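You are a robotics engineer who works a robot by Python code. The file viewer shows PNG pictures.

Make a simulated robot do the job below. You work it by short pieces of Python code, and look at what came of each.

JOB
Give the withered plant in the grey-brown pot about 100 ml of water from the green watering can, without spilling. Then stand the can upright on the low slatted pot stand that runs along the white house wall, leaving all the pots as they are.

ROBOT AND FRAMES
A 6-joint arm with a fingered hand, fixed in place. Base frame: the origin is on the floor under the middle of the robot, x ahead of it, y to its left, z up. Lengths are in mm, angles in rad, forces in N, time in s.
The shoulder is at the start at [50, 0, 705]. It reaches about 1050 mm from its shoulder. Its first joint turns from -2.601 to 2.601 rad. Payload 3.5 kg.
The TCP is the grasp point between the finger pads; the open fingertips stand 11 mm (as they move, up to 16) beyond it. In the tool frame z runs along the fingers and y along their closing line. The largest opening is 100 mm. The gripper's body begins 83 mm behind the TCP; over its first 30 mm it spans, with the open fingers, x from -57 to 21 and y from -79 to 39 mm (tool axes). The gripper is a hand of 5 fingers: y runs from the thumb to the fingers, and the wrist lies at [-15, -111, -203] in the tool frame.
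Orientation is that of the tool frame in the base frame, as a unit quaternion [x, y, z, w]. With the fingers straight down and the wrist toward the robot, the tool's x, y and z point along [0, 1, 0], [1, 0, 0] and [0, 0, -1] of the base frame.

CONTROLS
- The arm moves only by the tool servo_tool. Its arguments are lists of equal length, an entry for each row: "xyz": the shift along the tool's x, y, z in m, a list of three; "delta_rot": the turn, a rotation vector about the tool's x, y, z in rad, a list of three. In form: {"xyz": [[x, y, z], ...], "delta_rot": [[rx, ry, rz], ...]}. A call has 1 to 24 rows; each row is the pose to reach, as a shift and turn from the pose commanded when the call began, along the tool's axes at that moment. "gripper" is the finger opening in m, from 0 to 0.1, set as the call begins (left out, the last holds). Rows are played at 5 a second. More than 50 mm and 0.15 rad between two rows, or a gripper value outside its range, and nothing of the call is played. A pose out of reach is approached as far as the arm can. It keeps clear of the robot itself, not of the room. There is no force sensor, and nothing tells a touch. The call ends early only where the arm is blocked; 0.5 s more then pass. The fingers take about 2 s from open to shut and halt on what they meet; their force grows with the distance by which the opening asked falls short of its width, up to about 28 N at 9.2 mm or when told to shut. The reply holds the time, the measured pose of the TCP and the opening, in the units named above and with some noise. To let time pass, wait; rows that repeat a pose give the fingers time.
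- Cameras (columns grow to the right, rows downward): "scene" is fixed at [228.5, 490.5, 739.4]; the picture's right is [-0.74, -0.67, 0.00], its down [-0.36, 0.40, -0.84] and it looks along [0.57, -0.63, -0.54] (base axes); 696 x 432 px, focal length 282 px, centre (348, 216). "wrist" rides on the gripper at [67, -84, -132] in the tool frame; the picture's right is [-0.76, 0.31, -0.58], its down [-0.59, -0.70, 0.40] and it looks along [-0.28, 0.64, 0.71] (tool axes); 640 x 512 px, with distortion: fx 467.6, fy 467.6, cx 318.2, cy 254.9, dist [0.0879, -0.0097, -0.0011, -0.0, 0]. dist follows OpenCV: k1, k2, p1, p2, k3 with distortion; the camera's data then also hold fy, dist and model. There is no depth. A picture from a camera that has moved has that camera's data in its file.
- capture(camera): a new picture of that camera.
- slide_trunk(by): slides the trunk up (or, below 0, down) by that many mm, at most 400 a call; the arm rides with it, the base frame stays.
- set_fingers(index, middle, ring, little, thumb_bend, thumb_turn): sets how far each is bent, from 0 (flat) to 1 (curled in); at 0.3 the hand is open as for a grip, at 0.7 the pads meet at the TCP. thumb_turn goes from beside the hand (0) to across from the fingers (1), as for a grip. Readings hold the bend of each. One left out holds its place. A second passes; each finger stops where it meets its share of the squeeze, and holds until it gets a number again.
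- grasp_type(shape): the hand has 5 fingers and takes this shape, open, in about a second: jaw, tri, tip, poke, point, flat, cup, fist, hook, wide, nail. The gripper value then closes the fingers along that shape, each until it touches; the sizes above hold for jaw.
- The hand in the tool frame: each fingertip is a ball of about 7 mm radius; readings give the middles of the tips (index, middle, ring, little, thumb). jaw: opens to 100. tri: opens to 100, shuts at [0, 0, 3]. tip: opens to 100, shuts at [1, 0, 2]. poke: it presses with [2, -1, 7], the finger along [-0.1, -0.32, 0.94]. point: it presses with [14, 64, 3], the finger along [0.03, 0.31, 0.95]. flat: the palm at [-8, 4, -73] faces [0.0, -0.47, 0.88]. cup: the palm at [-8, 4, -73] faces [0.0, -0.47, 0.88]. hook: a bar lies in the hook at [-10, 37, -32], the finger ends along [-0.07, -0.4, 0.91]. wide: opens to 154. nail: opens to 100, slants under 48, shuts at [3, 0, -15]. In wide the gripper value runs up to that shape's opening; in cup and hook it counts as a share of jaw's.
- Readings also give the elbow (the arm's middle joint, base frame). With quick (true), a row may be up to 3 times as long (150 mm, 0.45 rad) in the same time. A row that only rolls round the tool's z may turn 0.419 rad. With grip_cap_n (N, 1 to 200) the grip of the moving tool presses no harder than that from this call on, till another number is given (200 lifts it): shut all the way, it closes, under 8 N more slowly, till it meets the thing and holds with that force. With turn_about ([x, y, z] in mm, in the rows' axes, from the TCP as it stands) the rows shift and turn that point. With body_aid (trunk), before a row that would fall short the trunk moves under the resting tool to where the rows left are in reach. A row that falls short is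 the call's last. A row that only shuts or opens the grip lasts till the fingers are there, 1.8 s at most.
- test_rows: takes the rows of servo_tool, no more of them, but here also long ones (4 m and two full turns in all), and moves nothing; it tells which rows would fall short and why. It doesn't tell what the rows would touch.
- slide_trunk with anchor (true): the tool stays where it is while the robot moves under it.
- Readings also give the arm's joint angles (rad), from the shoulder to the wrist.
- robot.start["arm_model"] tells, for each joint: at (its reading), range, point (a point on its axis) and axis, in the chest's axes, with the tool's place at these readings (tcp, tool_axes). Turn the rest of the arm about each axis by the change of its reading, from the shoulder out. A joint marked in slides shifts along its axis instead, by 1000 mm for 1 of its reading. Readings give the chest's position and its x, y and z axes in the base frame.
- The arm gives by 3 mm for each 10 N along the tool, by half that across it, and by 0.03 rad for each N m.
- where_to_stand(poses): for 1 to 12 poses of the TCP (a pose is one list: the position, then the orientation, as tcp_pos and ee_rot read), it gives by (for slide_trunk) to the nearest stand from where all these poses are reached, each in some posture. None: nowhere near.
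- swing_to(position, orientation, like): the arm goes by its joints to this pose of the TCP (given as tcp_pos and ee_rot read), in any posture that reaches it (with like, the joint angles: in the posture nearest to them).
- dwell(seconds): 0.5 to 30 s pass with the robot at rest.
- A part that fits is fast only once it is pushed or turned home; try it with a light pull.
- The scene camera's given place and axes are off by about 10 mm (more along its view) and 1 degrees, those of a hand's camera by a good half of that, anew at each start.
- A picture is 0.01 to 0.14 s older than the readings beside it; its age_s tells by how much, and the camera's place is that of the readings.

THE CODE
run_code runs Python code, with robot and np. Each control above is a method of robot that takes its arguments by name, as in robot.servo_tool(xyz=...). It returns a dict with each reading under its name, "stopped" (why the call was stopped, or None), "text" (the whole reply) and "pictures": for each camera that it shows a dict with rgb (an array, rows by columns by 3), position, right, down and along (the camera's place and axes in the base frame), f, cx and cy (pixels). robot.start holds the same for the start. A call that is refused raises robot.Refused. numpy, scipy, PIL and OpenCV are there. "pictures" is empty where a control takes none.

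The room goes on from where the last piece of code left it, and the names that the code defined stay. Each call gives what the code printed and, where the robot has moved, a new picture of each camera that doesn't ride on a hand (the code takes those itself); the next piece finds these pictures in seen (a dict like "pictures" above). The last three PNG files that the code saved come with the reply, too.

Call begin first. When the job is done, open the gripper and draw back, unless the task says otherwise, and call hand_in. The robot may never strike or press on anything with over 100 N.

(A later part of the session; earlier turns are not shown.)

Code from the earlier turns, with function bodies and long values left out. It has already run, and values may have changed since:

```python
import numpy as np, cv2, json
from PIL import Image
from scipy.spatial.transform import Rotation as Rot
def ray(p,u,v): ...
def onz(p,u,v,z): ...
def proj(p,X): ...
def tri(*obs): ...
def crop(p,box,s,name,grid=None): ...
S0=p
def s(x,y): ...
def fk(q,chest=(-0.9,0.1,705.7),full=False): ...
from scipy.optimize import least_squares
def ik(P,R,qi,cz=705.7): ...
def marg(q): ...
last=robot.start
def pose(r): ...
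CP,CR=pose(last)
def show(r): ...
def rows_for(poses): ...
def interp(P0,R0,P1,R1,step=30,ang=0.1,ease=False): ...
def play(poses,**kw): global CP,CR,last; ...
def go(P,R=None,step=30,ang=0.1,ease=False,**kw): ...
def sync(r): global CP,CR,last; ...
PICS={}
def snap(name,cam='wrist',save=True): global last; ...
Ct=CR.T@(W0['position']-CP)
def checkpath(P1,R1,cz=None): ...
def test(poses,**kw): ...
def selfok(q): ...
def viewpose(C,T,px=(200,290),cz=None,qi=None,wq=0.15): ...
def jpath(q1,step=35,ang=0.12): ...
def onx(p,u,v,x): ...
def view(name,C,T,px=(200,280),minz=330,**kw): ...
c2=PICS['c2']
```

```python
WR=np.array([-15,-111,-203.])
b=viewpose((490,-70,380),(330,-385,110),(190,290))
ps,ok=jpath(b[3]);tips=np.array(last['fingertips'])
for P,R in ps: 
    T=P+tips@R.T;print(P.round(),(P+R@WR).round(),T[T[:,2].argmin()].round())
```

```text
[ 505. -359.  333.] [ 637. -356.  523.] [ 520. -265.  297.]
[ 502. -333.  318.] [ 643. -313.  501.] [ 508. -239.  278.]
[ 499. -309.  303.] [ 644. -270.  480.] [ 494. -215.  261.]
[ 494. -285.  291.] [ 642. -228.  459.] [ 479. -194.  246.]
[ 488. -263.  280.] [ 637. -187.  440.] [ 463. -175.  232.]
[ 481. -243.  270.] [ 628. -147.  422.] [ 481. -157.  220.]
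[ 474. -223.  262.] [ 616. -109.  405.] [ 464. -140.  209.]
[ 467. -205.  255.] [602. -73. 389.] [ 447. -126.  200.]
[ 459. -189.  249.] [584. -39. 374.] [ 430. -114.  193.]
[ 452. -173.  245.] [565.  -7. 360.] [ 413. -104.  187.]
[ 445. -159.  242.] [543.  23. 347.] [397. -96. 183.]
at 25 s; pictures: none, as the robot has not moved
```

```python
PICS['w0']=PICS['sh_flat']
handmask=np.full((512,640),255,np.uint8)
cv2.fillPoly(handmask,[np.array([(325,90),(350,55),(400,68),(445,92),(640,95),(640,450),(610,405),(560,392),(510,340),(400,220),(380,175),(338,135)])],0)
sift=cv2.SIFT_create(4000,contrastThreshold=0.015)
FE={}
def feats(n):
    if n not in FE:
        g=cv2.cvtColor(PICS[n]['rgb'],cv2.COLOR_RGB2GRAY);FE[n]=sift.detectAndCompute(g,handmask)
    return FE[n]
def matches(a,b_):
    ka,da=feats(a);kb,db=feats(b_)
    m=cv2.BFMatcher().knnMatch(da,db,k=2);out=[]
    for x,y in m:
        if x.distance<0.75*y.distance:
            pa=ka[x.queryIdx].pt;pb=kb[x.trainIdx].pt
            X,e=tri((PICS[a],*pa),(PICS[b_],*pb))
            if max(e)<7 and -60<X[2]<520: out.append((pa,pb,X))
    return out
names=['w0','v1','v2','v3','v4','v5','v6','c2']
MM={}
for i,a in enumerate(names):
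    for b_ in names[i+1:]:
        m=matches(a,b_)
        if len(m)>=5: MM[a,b_]=m;print(a,b_,len(m),end='; ')
```

```text
w0 v1 90; w0 v6 17; w0 c2 6; v1 v5 5; v1 v6 25; v1 c2 10; v2 v3 14; v2 v5 20; v2 v6 32; v3 v4 23; v3 v5 39; v3 c2 8; v4 v5 16; v4 c2 9; v5 v6 12; v5 c2 8; v6 c2 8;
at 25 s; pictures: none, as the robot has not moved
```

```python
def dcyl(X,c,r,h):
    dr=np.hypot(X[0]-c[0],X[1]-c[1])-r;dz=X[2]-h
    return np.hypot(max(dr,0),max(dz,0)) if max(dr,dz)>0 else max(dr,dz)
OBS={'pl2':lambda X:dcyl(X,(715,-170),90,460),'pl1':lambda X:dcyl(X,(720,175),115,420),'pl3':lambda X:dcyl(X,(715,-720),105,420),
     'pot':lambda X:dcyl(X,(704,-360),85,320),
     'stand':lambda X:np.hypot(max(615-X[0],0),max(X[2]-220,0)),'base':lambda X:dcyl(X,(0,0),320,215),'floor':lambda X:X[2],'wall':lambda X:880-X[0],
     'can':lambda X:min(dcyl(X,(410,-385),80,225),dcyl(X,(280,-385),40,170),dcyl(X,(200,-385),40,185))}
def spheres(P,R,tips=None):
    tips=np.array(last['fingertips']) if tips is None else tips
    W=P+R@WR;sh=np.array([50,0,last['chest position'][2]]);u=(sh-W)/np.linalg.norm(sh-W)
    out=[('wrist',W,55),('boom1',W+u*100,60),('boom2',W+u*200,60),('cam',P+R@Ct,30)]
    for a in (70,130,180): out.append(('hand%d'%a,W+R@np.array([0,.6,.8])*a,45))
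    out+= [('tip%d'%i,P+R@t_,10) for i,t_ in enumerate(tips)]
    return out
def clear(ps,skip=()):
    best={}
    for P,R in ps:
        for n,c,r in spheres(P,R):
            for k,f in OBS.items():
                if k in skip: continue
                d=f(c)-r
                if k not in best or d<best[k][0]: best[k]=(round(float(d)),n)
    return best
def jp(qa,q1,step=35,ang=0.12):
    cz=last['chest position'][2];n=1
    while True:
        ps=[fk(qa+(q1-qa)*i/n,(-0.9,0.1,cz)) for i in range(n+1)]
        if all(np.linalg.norm(a[0]-b_[0])<step and np.linalg.norm(Rot.from_matrix(a[1].T@b_[1]).as_rotvec())<ang for a,b_ in zip(ps,ps[1:])): return ps[1:]
        n+=1
qc,_=ik(CP,CR,np.array(last['joint angles']))
qm=qc.copy();qm[3]=0.11;qm[0]=0.45;qm[1]=1.3;qm[5]=-1.7
ps=jp(qc,qm)+jp(qm,b[3]);print(len(ps),clear(ps));print(test(ps[:24])['text'])
```

```text
14 {'pl2': (-6, 'wrist'), 'pl1': (63, 'wrist'), 'pl3': (242, 'wrist'), 'pot': (64, 'hand180'), 'stand': (91, 'wrist'), 'base': (43, 'tip1'), 'floor': (173, 'tip3'), 'wall': (210, 'wrist'), 'can': (109, 'tip1')}
every row is in reach
fingertips at the last pose, as now bent (base frame): [[352.0, -126.0, 229.0], [352.0, -121.0, 204.0], [368.0, -110.0, 191.0], [396.0, -93.0, 184.0], [375.0, -124.0, 273.0]]
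at 25 s; pictures: scene
```

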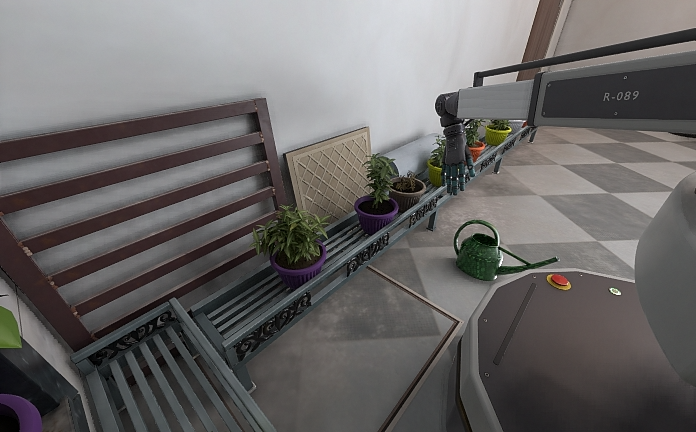

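```python
qm=qc.copy();qm[3]=0.06;qm[0]=0.5;qm[1]=1.3;qm[5]=-1.6;qm[4]=-0.1
qm2=b[3].copy();qm2[3]=0.06;qm2[1]=1.05;qm2[0]=0.05;qm2[5]=-1.6
ps=jp(qc,qm)+jp(qm,qm2)+jp(qm2,b[3]);c=clear(ps);print(len(ps),c);t_=test(ps[:24]);print(t_['text'])
if min(v[0] for v in c.values())>30 and 'would fall short' not in t_:
    play(ps);robot.dwell(seconds=.5);snap('c3');show(last)
```

```text
17 {'pl2': (50, 'wrist'), 'pl1': (63, 'wrist'), 'pl3': (238, 'wrist'), 'pot': (69, 'hand180'), 'stand': (91, 'wrist'), 'base': (43, 'tip1'), 'floor': (173, 'tip3'), 'wall': (219, 'wrist'), 'can': (104, 'tip1')}
every row is in reach
fingertips at the last pose, as now bent (base frame): [[352.0, -126.0, 229.0], [352.0, -121.0, 204.0], [368.0, -110.0, 191.0], [396.0, -93.0, 184.0], [375.0, -124.0, 273.0]]
{'time_s': 29.4, 'tcp_pos': [445.8, -154.1, 243.5], 'ee_rot': [-0.476, 0.681, -0.474, -0.291], 'opening': 0.0, 'bend': [0.0, 0.0, 0.0, 0.0, 0.7, 0.0], 'joint angles': [-0.054, 0.946, 0.0, 0.129, -0.714, -1.709, -2.171], 'chest position': [-0.7, -0.3, 704.1], 'stopped': None}
at 30 s; pictures: scene, c3.png
```

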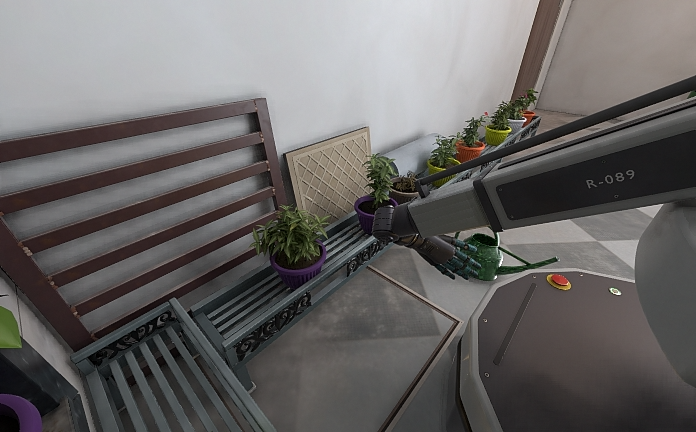

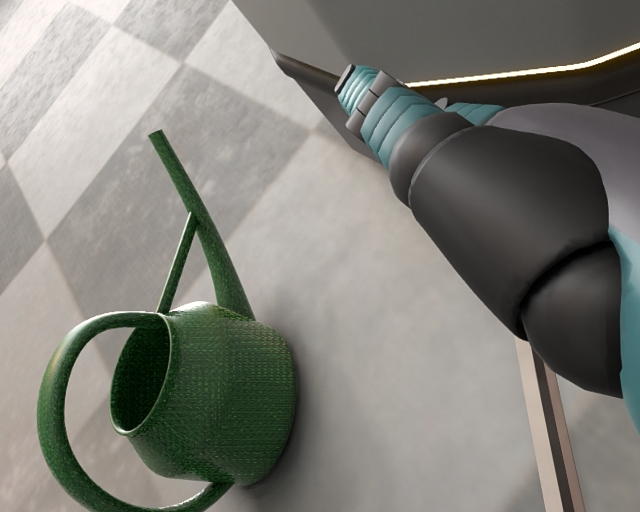

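```python
def view(name,C,T,px=(200,280),minc=30,**kw):
    b=viewpose(C,T,px,**kw)
    if b is None: print('no pose');return False
    qc,_=ik(CP,CR,np.array(last['joint angles']),last['chest position'][2])
    ps=jp(qc,b[3]);c=clear(ps);print(name,b[1].round(),b[3],c)
    if min(v[0] for v in c.values())<minc: print('path unsafe');return False
    t_=test(ps[:24])
    if 'would fall short' in t_: print(t_['text']);return False
    if not play(ps): return False
    robot.dwell(seconds=0.5);snap(name);return True
view('c4',(490,-70,360),(400,-385,110),px=(200,350),wq=0.5)
view('c5',(500,-60,290),(400,-385,110),px=(200,350),wq=0.5)
```

```text
c4 [ 453. -170.  228.] [-0.036  0.919  0.     0.147 -0.771 -1.681 -2.056] {'pl2': (107, 'wrist'), 'pl1': (63, 'wrist'), 'pl3': (511, 'hand180'), 'pot': (220, 'hand180'), 'stand': (68, 'wrist'), 'base': (51, 'tip1'), 'floor': (149, 'tip3'), 'wall': (277, 'wrist'), 'can': (154, 'hand180')}
c5 [ 448. -178.  179.] [-0.054  0.81   0.     0.202 -0.898 -1.757 -2.105] {'pl2': (111, 'wrist'), 'pl1': (61, 'wrist'), 'pl3': (509, 'hand180'), 'pot': (220, 'hand180'), 'stand': (19, 'wrist'), 'base': (52, 'tip1'), 'floor': (104, 'tip3'), 'wall': (278, 'wrist'), 'can': (146, 'hand180')}
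path unsafe
at 31 s; pictures: scene, c4.png
```

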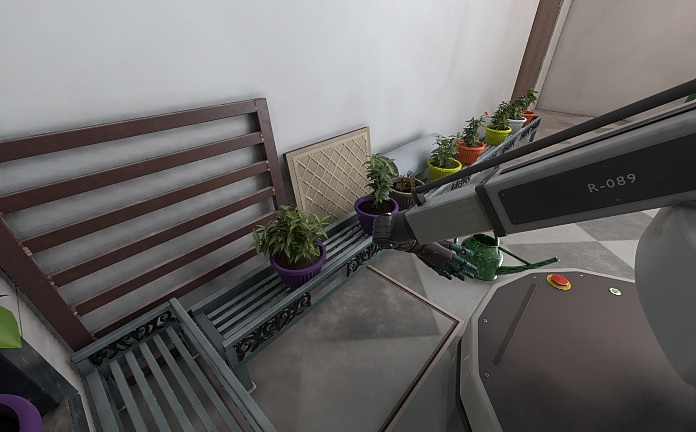

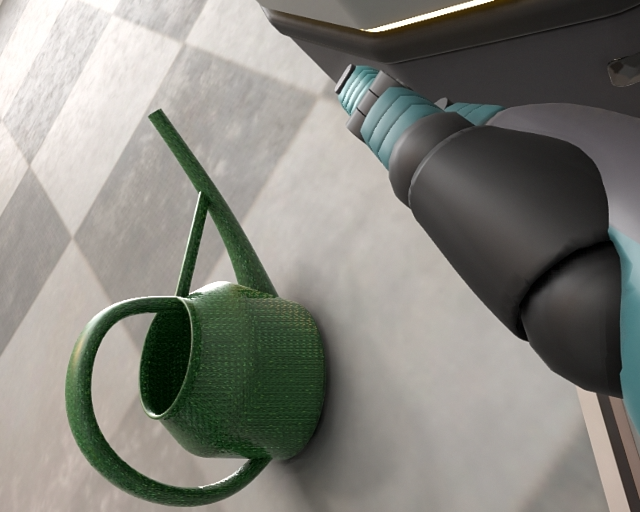

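```python
names=['w0','v1','v2','v3','v4','v5','v6','c2','c3','c4']
MM={}
for i,a in enumerate(names):
    for b_ in names[i+1:]:
        m=matches(a,b_)
        if len(m)>=6: MM[a,b_]=m;print(a,b_,len(m),end='; ')
def corr(p,x,dx=None):
    Rc=np.stack([p['right'],p['down'],p['along']],1);U,_,Vt=np.linalg.svd(Rc);Rc=U@Vt
    d=x if dx is None else x+dx
    q=dict(p);R2=Rc@Rot.from_rotvec(d[3:6]/1000).as_matrix()
    q['position']=p['position']+Rc@d[:3];q['right'],q['down'],q['along']=R2.T
    return q
def und(p,uv):
    K=np.array([[p['f'],0,p['cx']],[0,p.get('fy',p['f']),p['cy']],[0,0,1.]])
    xy=cv2.undistortPoints(np.array(uv,float).reshape(-1,1,2),K,np.array(p.get('dist',np.zeros(5)),float))[:,0]
    return np.c_[xy,np.ones(len(xy))]
UN={k:(und(PICS[k[0]],[m[0] for m in v]),und(PICS[k[1]],[m[1] for m in v]),np.array([m[2] for m in v])) for k,v in MM.items()}
def tri2(pa,na,pb,nb):
    da=na@np.stack([pa['right'],pa['down'],pa['along']]);db=nb@np.stack([pb['right'],pb['down'],pb['along']])
    da/=np.linalg.norm(da,axis=1)[:,None];db/=np.linalg.norm(db,axis=1)[:,None]
    n=np.cross(da,db);nn=np.linalg.norm(n,axis=1);w=pb['position']-pa['position']
    ta=np.einsum('ij,ij->i',np.cross(w,db),n)/nn**2;tb=np.einsum('ij,ij->i',np.cross(w,da),n)/nn**2
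    X=(pa['position']+da*ta[:,None]+pb['position']+db*tb[:,None])/2
    return X,(n@w)/nn/((ta+tb)/2)*467,nn
def res(x):
    P={n:corr(PICS[n],x[:6],x[6+6*i:12+6*i]) for i,n in enumerate(names)}
    r=[]
    for (a,b_),(na,nb,X0) in UN.items():
        X,e,nn=tri2(P[a],na,P[b_],nb);r.append(e/0.5)
        fl=(np.abs(X0[:,2])<25)&(X0[:,0]<640)&(nn>0.12)
        r.append(X[fl,2]*nn[fl]/2)
    return np.concatenate(r)
def full(x):
    r=res(x);r=np.sign(r)*np.sqrt(2*np.log1p(r*r/2))
    return np.r_[r,x[:3]/5,x[3:6]/9,x[6:]/np.tile([.5,.5,.5,1.5,1.5,1.5],len(names))]
sol=least_squares(full,np.zeros(6+6*len(names)));print();print(sol.x[:6]);print(sol.x[6:].reshape(-1,6))
print(np.median(np.abs(res(np.zeros_like(sol.x)))),np.median(np.abs(res(sol.x))))
print(np.sqrt(np.diag(np.linalg.inv(sol.jac.T@sol.jac)))[:6])
HE=sol.x[:6];Q={n:corr(PICS[n],HE,sol.x[6+6*i:12+6*i]) for i,n in enumerate(names)}
```

```text
w0 v1 90; w0 v6 17; w0 c2 6; v1 v6 25; v1 c2 10; v2 v3 14; v2 v5 20; v2 v6 32; v3 v4 23; v3 v5 39; v3 c2 8; v4 v5 16; v4 c2 9; v5 v6 12; v5 c2 8; v6 c2 8; c2 c4 6; c3 c4 236; 
[-0.821  5.338 11.157  4.946 -0.989 -3.838]
[[-0.291 -0.211  0.354  0.113  0.56   0.383]
 [ 0.285  0.414 -0.003 -0.23  -0.07  -0.426]
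 [ 0.122  0.146  0.596 -0.383  1.076 -0.549]
 [-0.294 -0.11   0.478  0.066 -0.937 -0.65 ]
 [ 0.225 -0.002 -0.362  0.548  0.466  0.297]
 [ 0.038 -0.19  -0.107  0.822 -0.276  0.762]
 [ 0.235  0.012 -0.815 -1.339 -0.211  1.175]
 [-0.386 -0.304  0.106  1.155 -0.609 -0.053]
 [-0.07  -0.409  0.254 -0.233  0.667 -0.654]
 [ 0.128  0.707 -0.39  -0.381 -0.693 -0.392]]
2.133636759101771 0.37538904812164753
[0.822 0.982 1.082 1.538 1.067 1.464]
at 31 s; pictures: none, as the robot has not moved
```

```python
crop(Q['c4'],(50,90,350,512),3,'a.png',20)
crop(Q['v1'],(0,170,320,400),4,'b.png',20)
crop(Q['c2'],(0,170,350,410),4,'c.png',20)
```

```text
at 31 s; pictures: a.png, b.png, c.png
```

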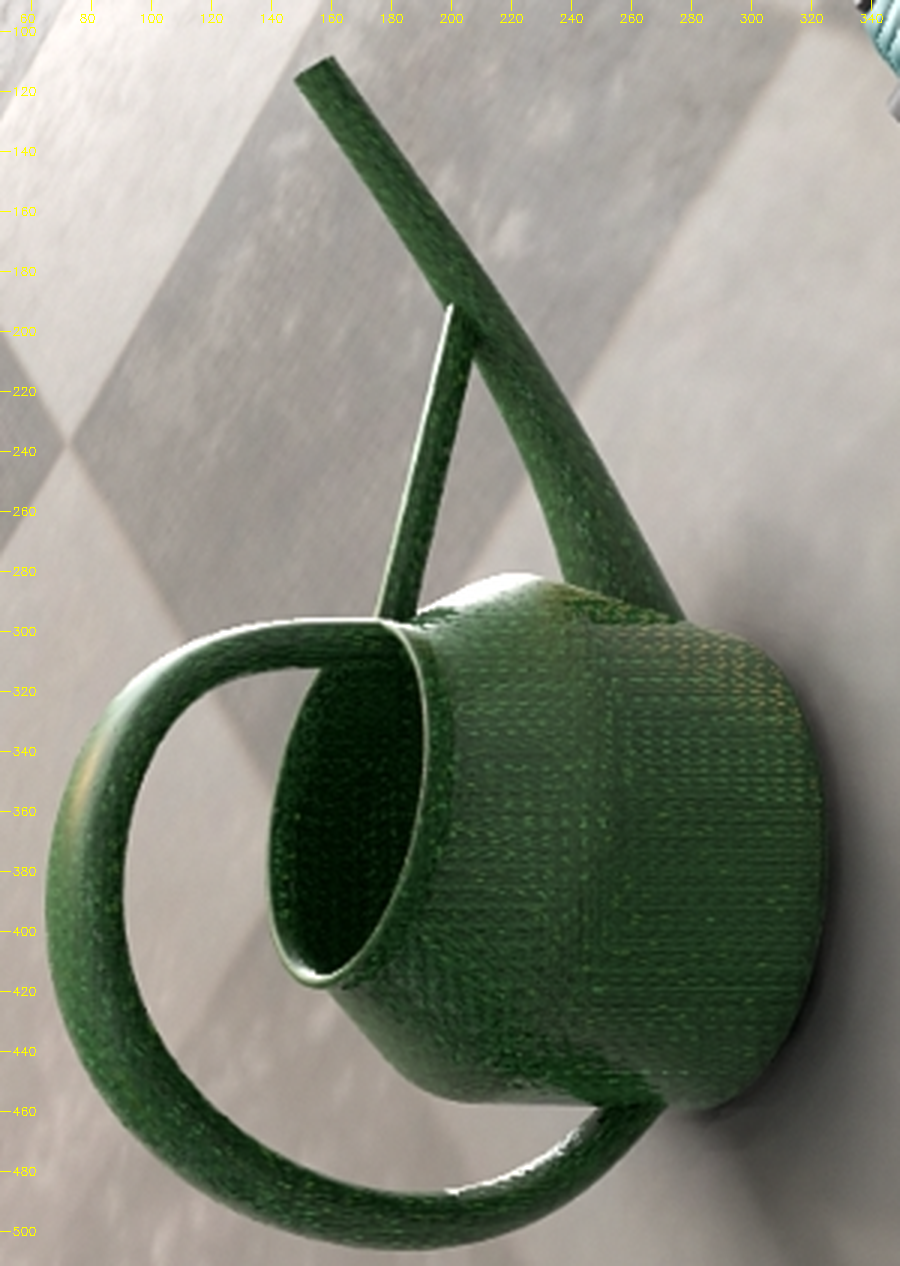

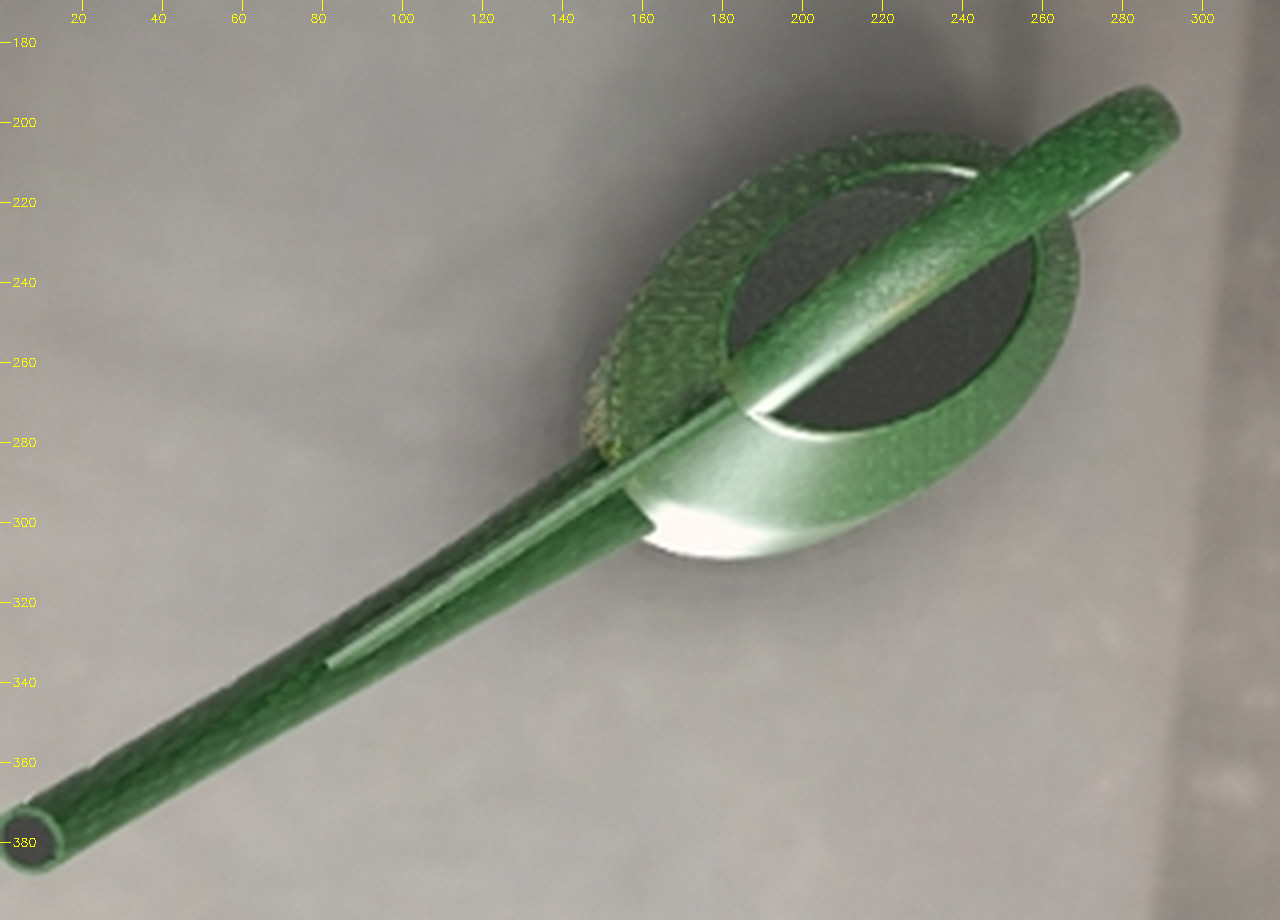

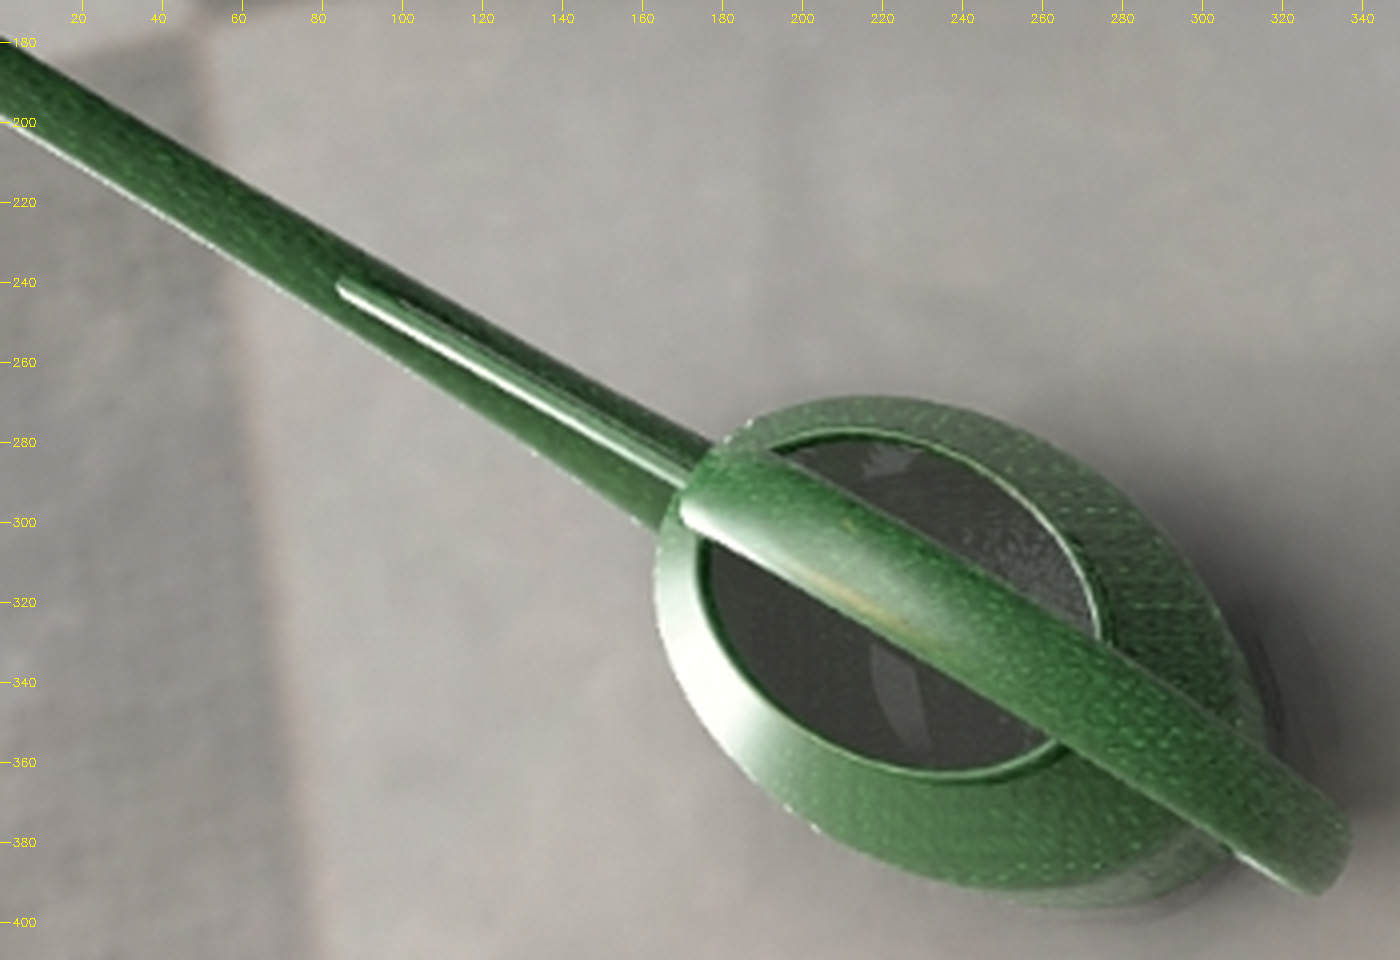

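```python
tip,e=tri((Q['v1'],7.2,379),(Q['c4'],154.3,112),(Q['c3'],155.5,132));print(tip,e)
st,e=tri((Q['v1'],81.5,335.5),(Q['c2'],84,240.5),(Q['c4'],200.5,191));print(st,e)
hb=onz(Q['c2'],333,385,140);print(hb,onz(Q['v1'],290,195,160))
def gmask(p):
    a=p['rgb'].astype(int);m=((a[...,1]-a[...,0]>8)&(a[...,1]-a[...,2]>6))|(a.sum(2)<70)
    return m.astype(np.uint8)
# rim points
def cr(box,s,pts): return [(box[0]+x/s-.5,box[1]+y/s-.5) for x,y in pts]
RIM={'c4':cr((50,90),3,[(385,621),(410,645),(424,700),(425,770),(413,850),(390,920),(360,965),(325,983),(295,968),(277,925),(270,860),(278,780),(298,710)]),
 'v1':cr((0,170),4,[(725,340),(738,280),(780,222),(840,182),(910,166),(970,172),(1036,240),(1030,300),(990,365),(920,420),(840,438),(780,428)]),
 'c2':cr((0,170),4,[(780,447),(850,431),(930,445),(1010,485),(1070,550),(1101,620),(1050,750),(990,775),(900,772),(810,740),(740,675),(703,590)])}
def canframe(x):
    c,s_=np.cos(x[2]),np.sin(x[2]);return np.array([x[0],x[1],0.]),np.array([[c,-s_,0],[s_,c,0],[0,0,1]])
def dpoly(pts,poly):
    a=poly[:-1];d=poly[1:]-a;out=[]
    for p_ in pts:
        t=np.clip(((p_-a)*d).sum(1)/(d*d).sum(1),0,1);out.append(np.linalg.norm(a+d*t[:,None]-p_,axis=1).min())
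    return np.array(out)
th=np.linspace(0,2*np.pi,120)
def rimres(x):
    O,Rc=canframe(x);L=np.c_[x[3]*np.cos(th),x[4]*np.sin(th),x[5]+x[6]*np.cos(th)];Wd=O+L@Rc.T
    r=[dpoly(np.array(v),proj(Q[k],Wd)) for k,v in RIM.items()]
    r.append([((tip-O)@Rc)[1],((st-O)@Rc)[1]])
    return np.concatenate(r)
s_=least_squares(rimres,[395,-385,np.pi,42,30,140,0]);print(s_.x,np.abs(s_.fun).max(),np.degrees(s_.x[2]))
CO,CRc=canframe(s_.x)
print('tip',(tip-CO)@CRc,'strut',(st-CO)@CRc)
```

```text
[ 203.827 -382.105  173.29 ] [0.5, 0.8, 0.8]
[ 257.067 -383.224  118.932] [0.3, 0.3, 0.4]
[ 510.404 -387.431  140.   ] [ 493.439 -383.748  160.   ]
[ 409.059 -384.981    3.128   44.785   31.055  136.112    1.033] 1.8837935426965633 179.24851080294107
tip [205.252  -0.183 173.29 ] strut [152.003   0.237 118.932]
at 31 s; pictures: none, as the robot has not moved
```

```python
def ortho(p,O,ex,ey,xr,yr,s,name=None,grid=20):
    xs=np.arange(xr[0],xr[1],1/s);ys=np.arange(yr[1],yr[0],-1/s)
    X,Y=np.meshgrid(xs,ys);Wd=np.array(O)+X[...,None]*np.array(ex)+Y[...,None]*np.array(ey)
    uv=proj(p,Wd.reshape(-1,3)).reshape(X.shape+(2,)).astype(np.float32)
    a=cv2.remap(p['rgb'],uv[...,0],uv[...,1],cv2.INTER_CUBIC)
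    if grid:
        o=a.copy()
        for x in range(int(np.ceil(xr[0]/grid))*grid,int(xr[1]),grid):
            u=int((x-xr[0])*s);cv2.line(o,(u,0),(u,o.shape[0]),(255,255,0),1)
        for y in range(int(np.ceil(yr[0]/grid))*grid,int(yr[1]),grid):
            v=int((yr[1]-y)*s);cv2.line(o,(0,v),(o.shape[1],v),(255,255,0),1)
        a=cv2.addWeighted(a,.75,o,.25,0)
        for x in range(int(np.ceil(xr[0]/grid))*grid,int(xr[1]),grid): cv2.putText(a,str(x),(int((x-xr[0])*s)+2,12),0,.4,(255,0,0),1)
        for y in range(int(np.ceil(yr[0]/grid))*grid,int(yr[1]),grid): cv2.putText(a,str(y),(2,int((yr[1]-y)*s)-2),0,.4,(255,0,0),1)
    if name: Image.fromarray(a).save(name)
    return a
ortho(Q['c4'],CO,CRc[:,0],[0,0,1],(-130,230),(-40,240),4,'a.png')
ortho(Q['c3'],CO,CRc[:,0],[0,0,1],(-130,230),(-40,240),4,'b.png');
```

```text
at 31 s; pictures: a.png, b.png
```

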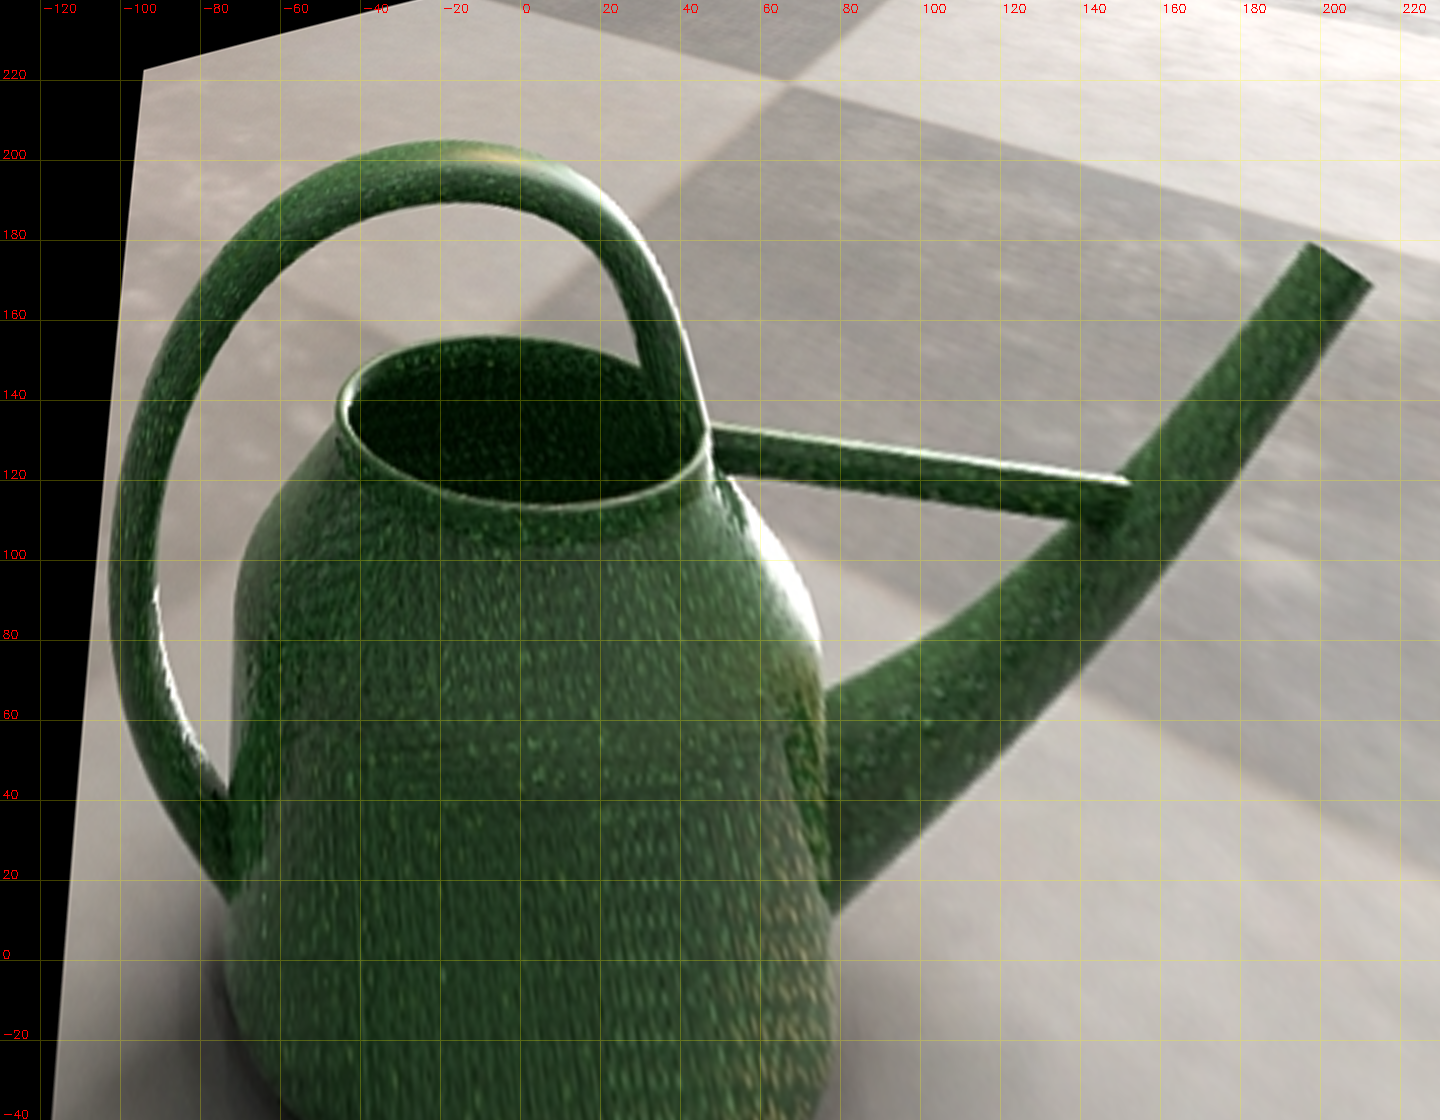

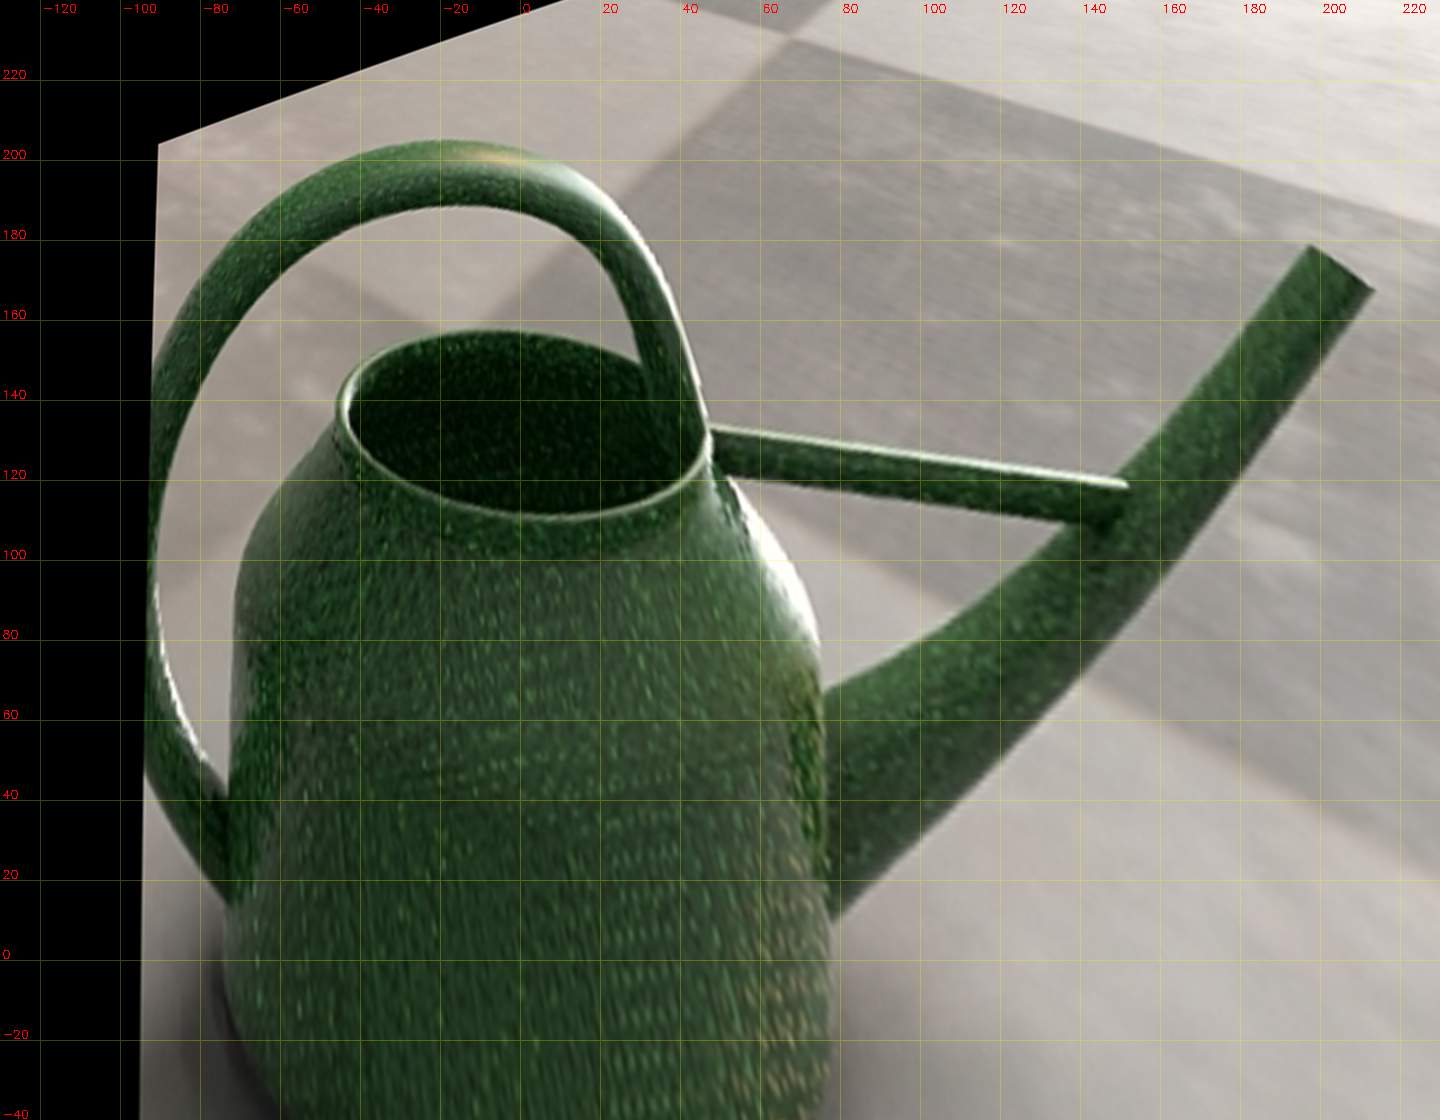

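```python
crop(Q['v6'],(120,20,460,420),3,'a.png',20)
crop(Q['w0'],(30,0,400,280),3.5,'b.png',20)
crop(Q['v3'],(0,130,420,460),3,'c.png',20)
```

```text
at 31 s; pictures: a.png, b.png, c.png
```

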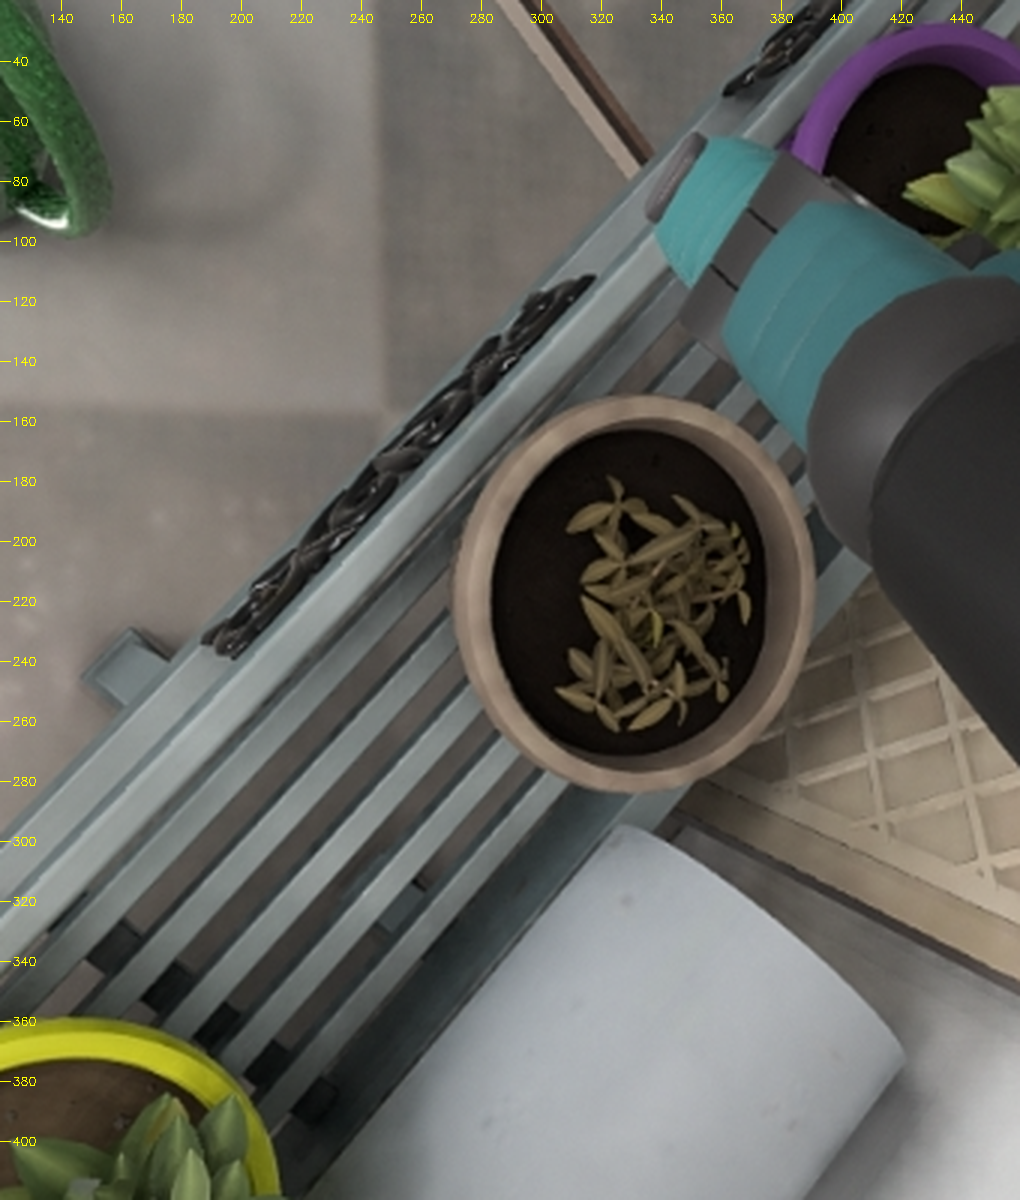

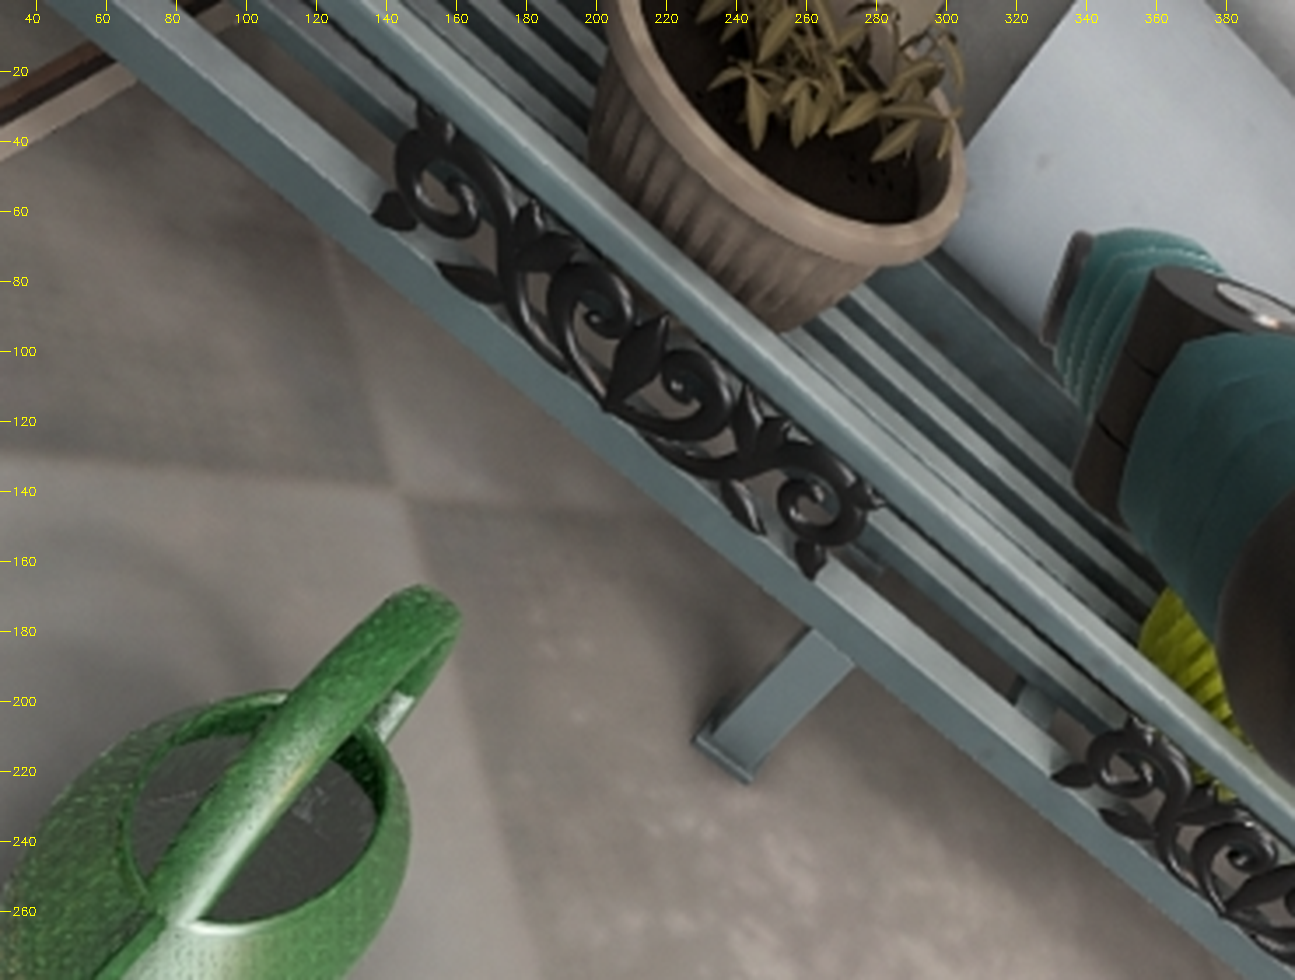

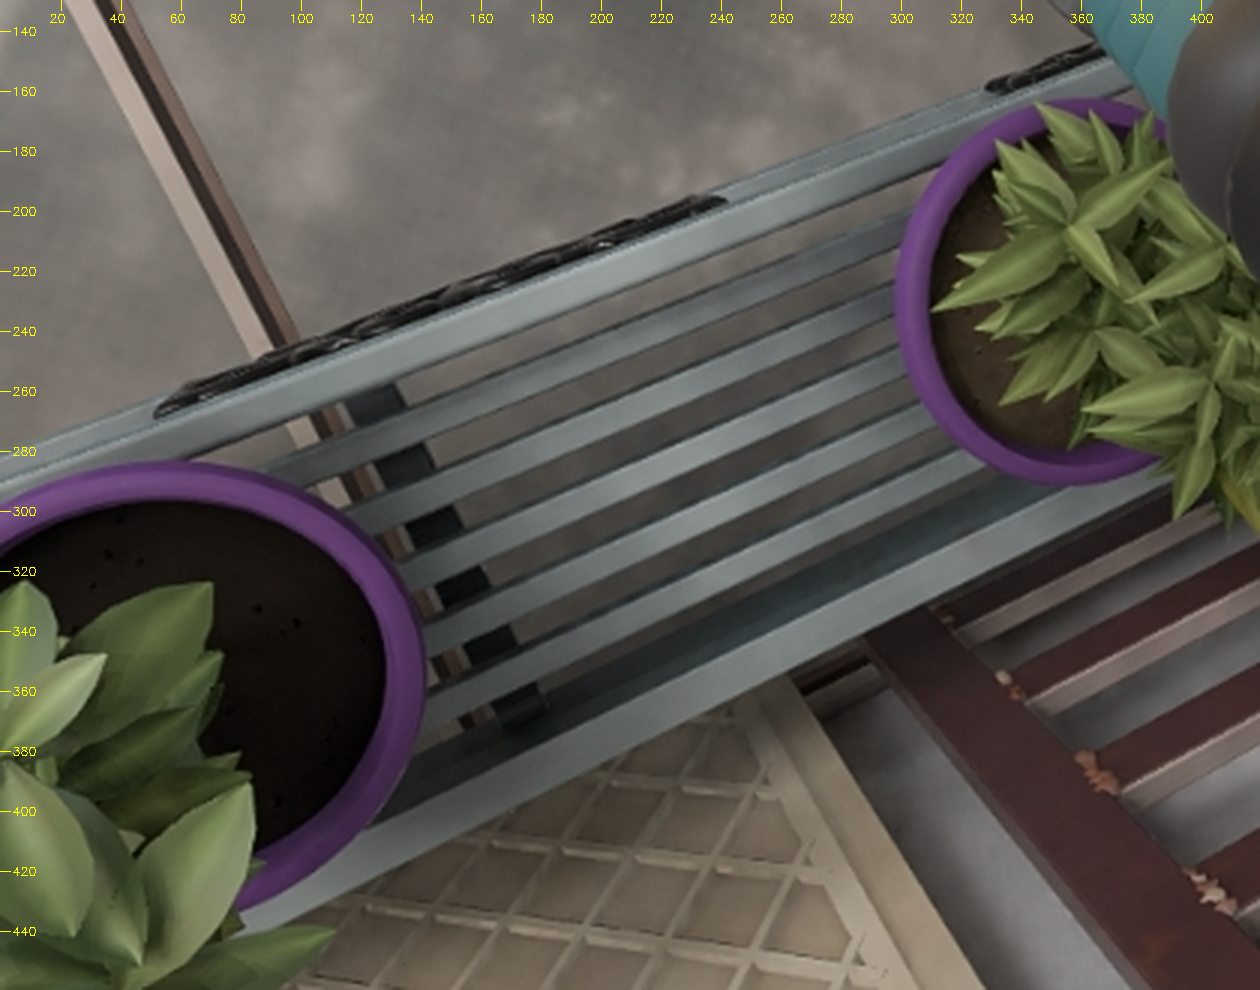

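```python
def fitcircle(obs,x0):
    def f(x):
        Wd=np.c_[x[0]+x[3]*np.cos(th),x[1]+x[3]*np.sin(th),np.full(len(th),x[2])]
        return np.concatenate([dpoly(np.array(v,float),proj(Q[k],Wd)) for k,v in obs.items()])
    r=least_squares(f,x0);return r.x,np.abs(r.fun).max()
POT,e=fitcircle({'v6':cr((120,20),3,[(640,395),(530,435),(455,560),(480,700),(560,772),(640,792),(740,755),(815,600),(790,490),(730,420)]),
  'v2':[(107,290),(118,252),(150,224),(185,216),(225,228),(252,260),(257,295),(240,333),(185,359),(140,349),(115,322)]},[704,-360,270,75]);print('pot',POT,e)
P2,e=fitcircle({'v2':[(231,140),(240,105),(265,80),(295,73),(240,178),(265,203),(300,213)],'v5':[(105,355),(118,317),(150,290),(185,282),(220,294),(110,385)],'v3':cr((0,130),3,[(160,461),(300,495),(390,570),(427,680),(390,800),(290,885)])},[704,-170,270,75]);print('p2',P2,e)
P1,e=fitcircle({'v3':cr((0,130),3,[(1070,98),(960,150),(895,290),(930,410),(1070,485)]),'v4':[(117,330),(128,290),(160,262),(195,255),(235,270),(260,305)]},[704,170,270,75]);print('p1',P1,e)
print('yellow',[onz(Q['v6'],u,v,POT[2]).round() for u,v in [(145,359),(190,372),(212,415),(80,380),(42,445)]])
def xsec(n,y0,y1):
    xs=np.arange(590,830,.25);zs=np.arange(260,80,-.25);X,Z=np.meshgrid(xs,zs);acc=0
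    for y in np.linspace(y0,y1,8):
        uv=proj(Q[n],np.c_[X.ravel(),np.full(X.size,y),Z.ravel()]).reshape(X.shape+(2,)).astype(np.float32)
        acc=acc+cv2.remap(Q[n]['rgb'],uv[...,0],uv[...,1],cv2.INTER_CUBIC).astype(float)/8
    g=acc.mean(2);g=cv2.GaussianBlur(g,(0,0),1.5);e=np.hypot(cv2.Sobel(g,cv2.CV_64F,1,0),cv2.Sobel(g,cv2.CV_64F,0,1))
    return np.clip(e/np.percentile(e,97),0,1)**2
im=(np.stack([xsec('w0',-530,-505),xsec('v6',-550,-510),xsec('v2',-540,-500)],2)*255).astype(np.uint8).copy()
for x in range(600,830,20): cv2.putText(im,'|%d'%x,(int((x-590)*4)-2,12),0,.4,(255,255,255),1)
for z in range(100,260,20): cv2.putText(im,'_%d'%z,(0,int((260-z)*4)),0,.4,(255,255,255),1)
Image.fromarray(im).save('a.png')
```

```text
pot [ 730.29  -365.638  242.399   75.1  ] 2.545296594127593
p2 [ 723.169 -170.512  242.589   75.14 ] 1.6301533935927375
p1 [723.702 167.156 239.508  74.498] 1.718967826053657
yellow [array([ 677., -604.,  242.]), array([ 721., -589.,  242.]), array([ 772., -609.,  242.]), array([ 646., -650.,  242.]), array([ 662., -709.,  242.])]
at 31 s; pictures: a.png
```

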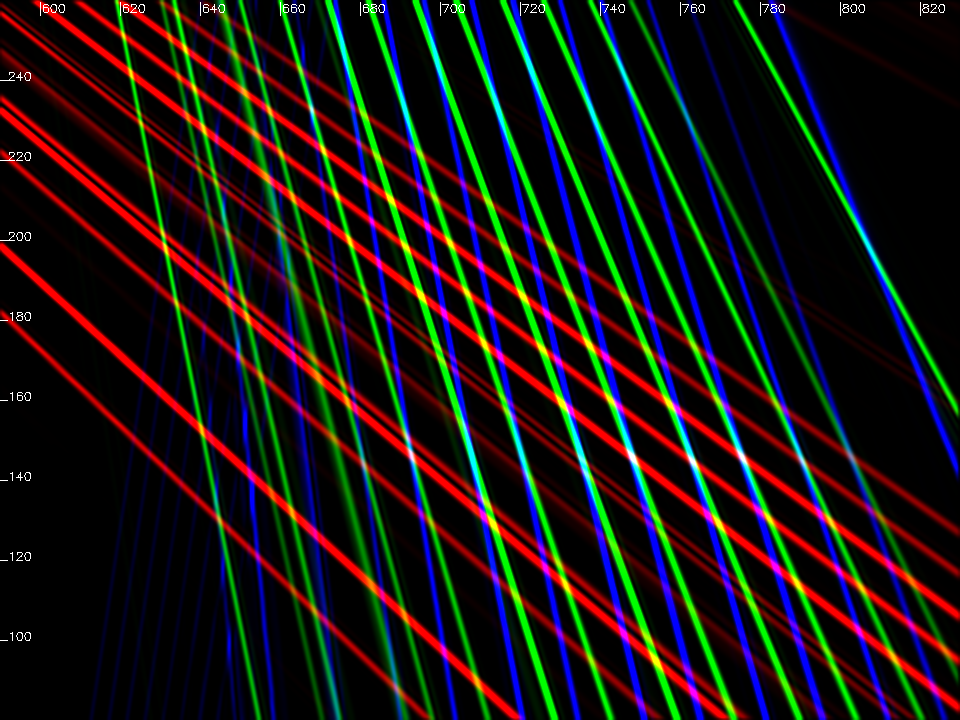

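```python
a=ortho(Q['v3'],(0,0,146),(0,-1,0),(1,0,0),(-280,260),(580,920),2.2)
b_=ortho(Q['v3'],(0,0,203),(0,-1,0),(1,0,0),(-280,260),(580,920),2.2)
Image.fromarray(np.vstack([a,b_])).save('a.png')
a=ortho(Q['v6'],(0,0,146),(0,-1,0),(1,0,0),(240,780),(580,920),2.2)
b_=ortho(Q['v2'],(0,0,203),(0,-1,0),(1,0,0),(100,640),(580,920),2.2)
Image.fromarray(np.vstack([a,b_])).save('b.png')
a=ortho(Q['v4'],(0,0,146),(0,-1,0),(1,0,0),(-500,40),(580,920),2.2,'c.png')
```

```text
at 31 s; pictures: a.png, b.png, c.png
```

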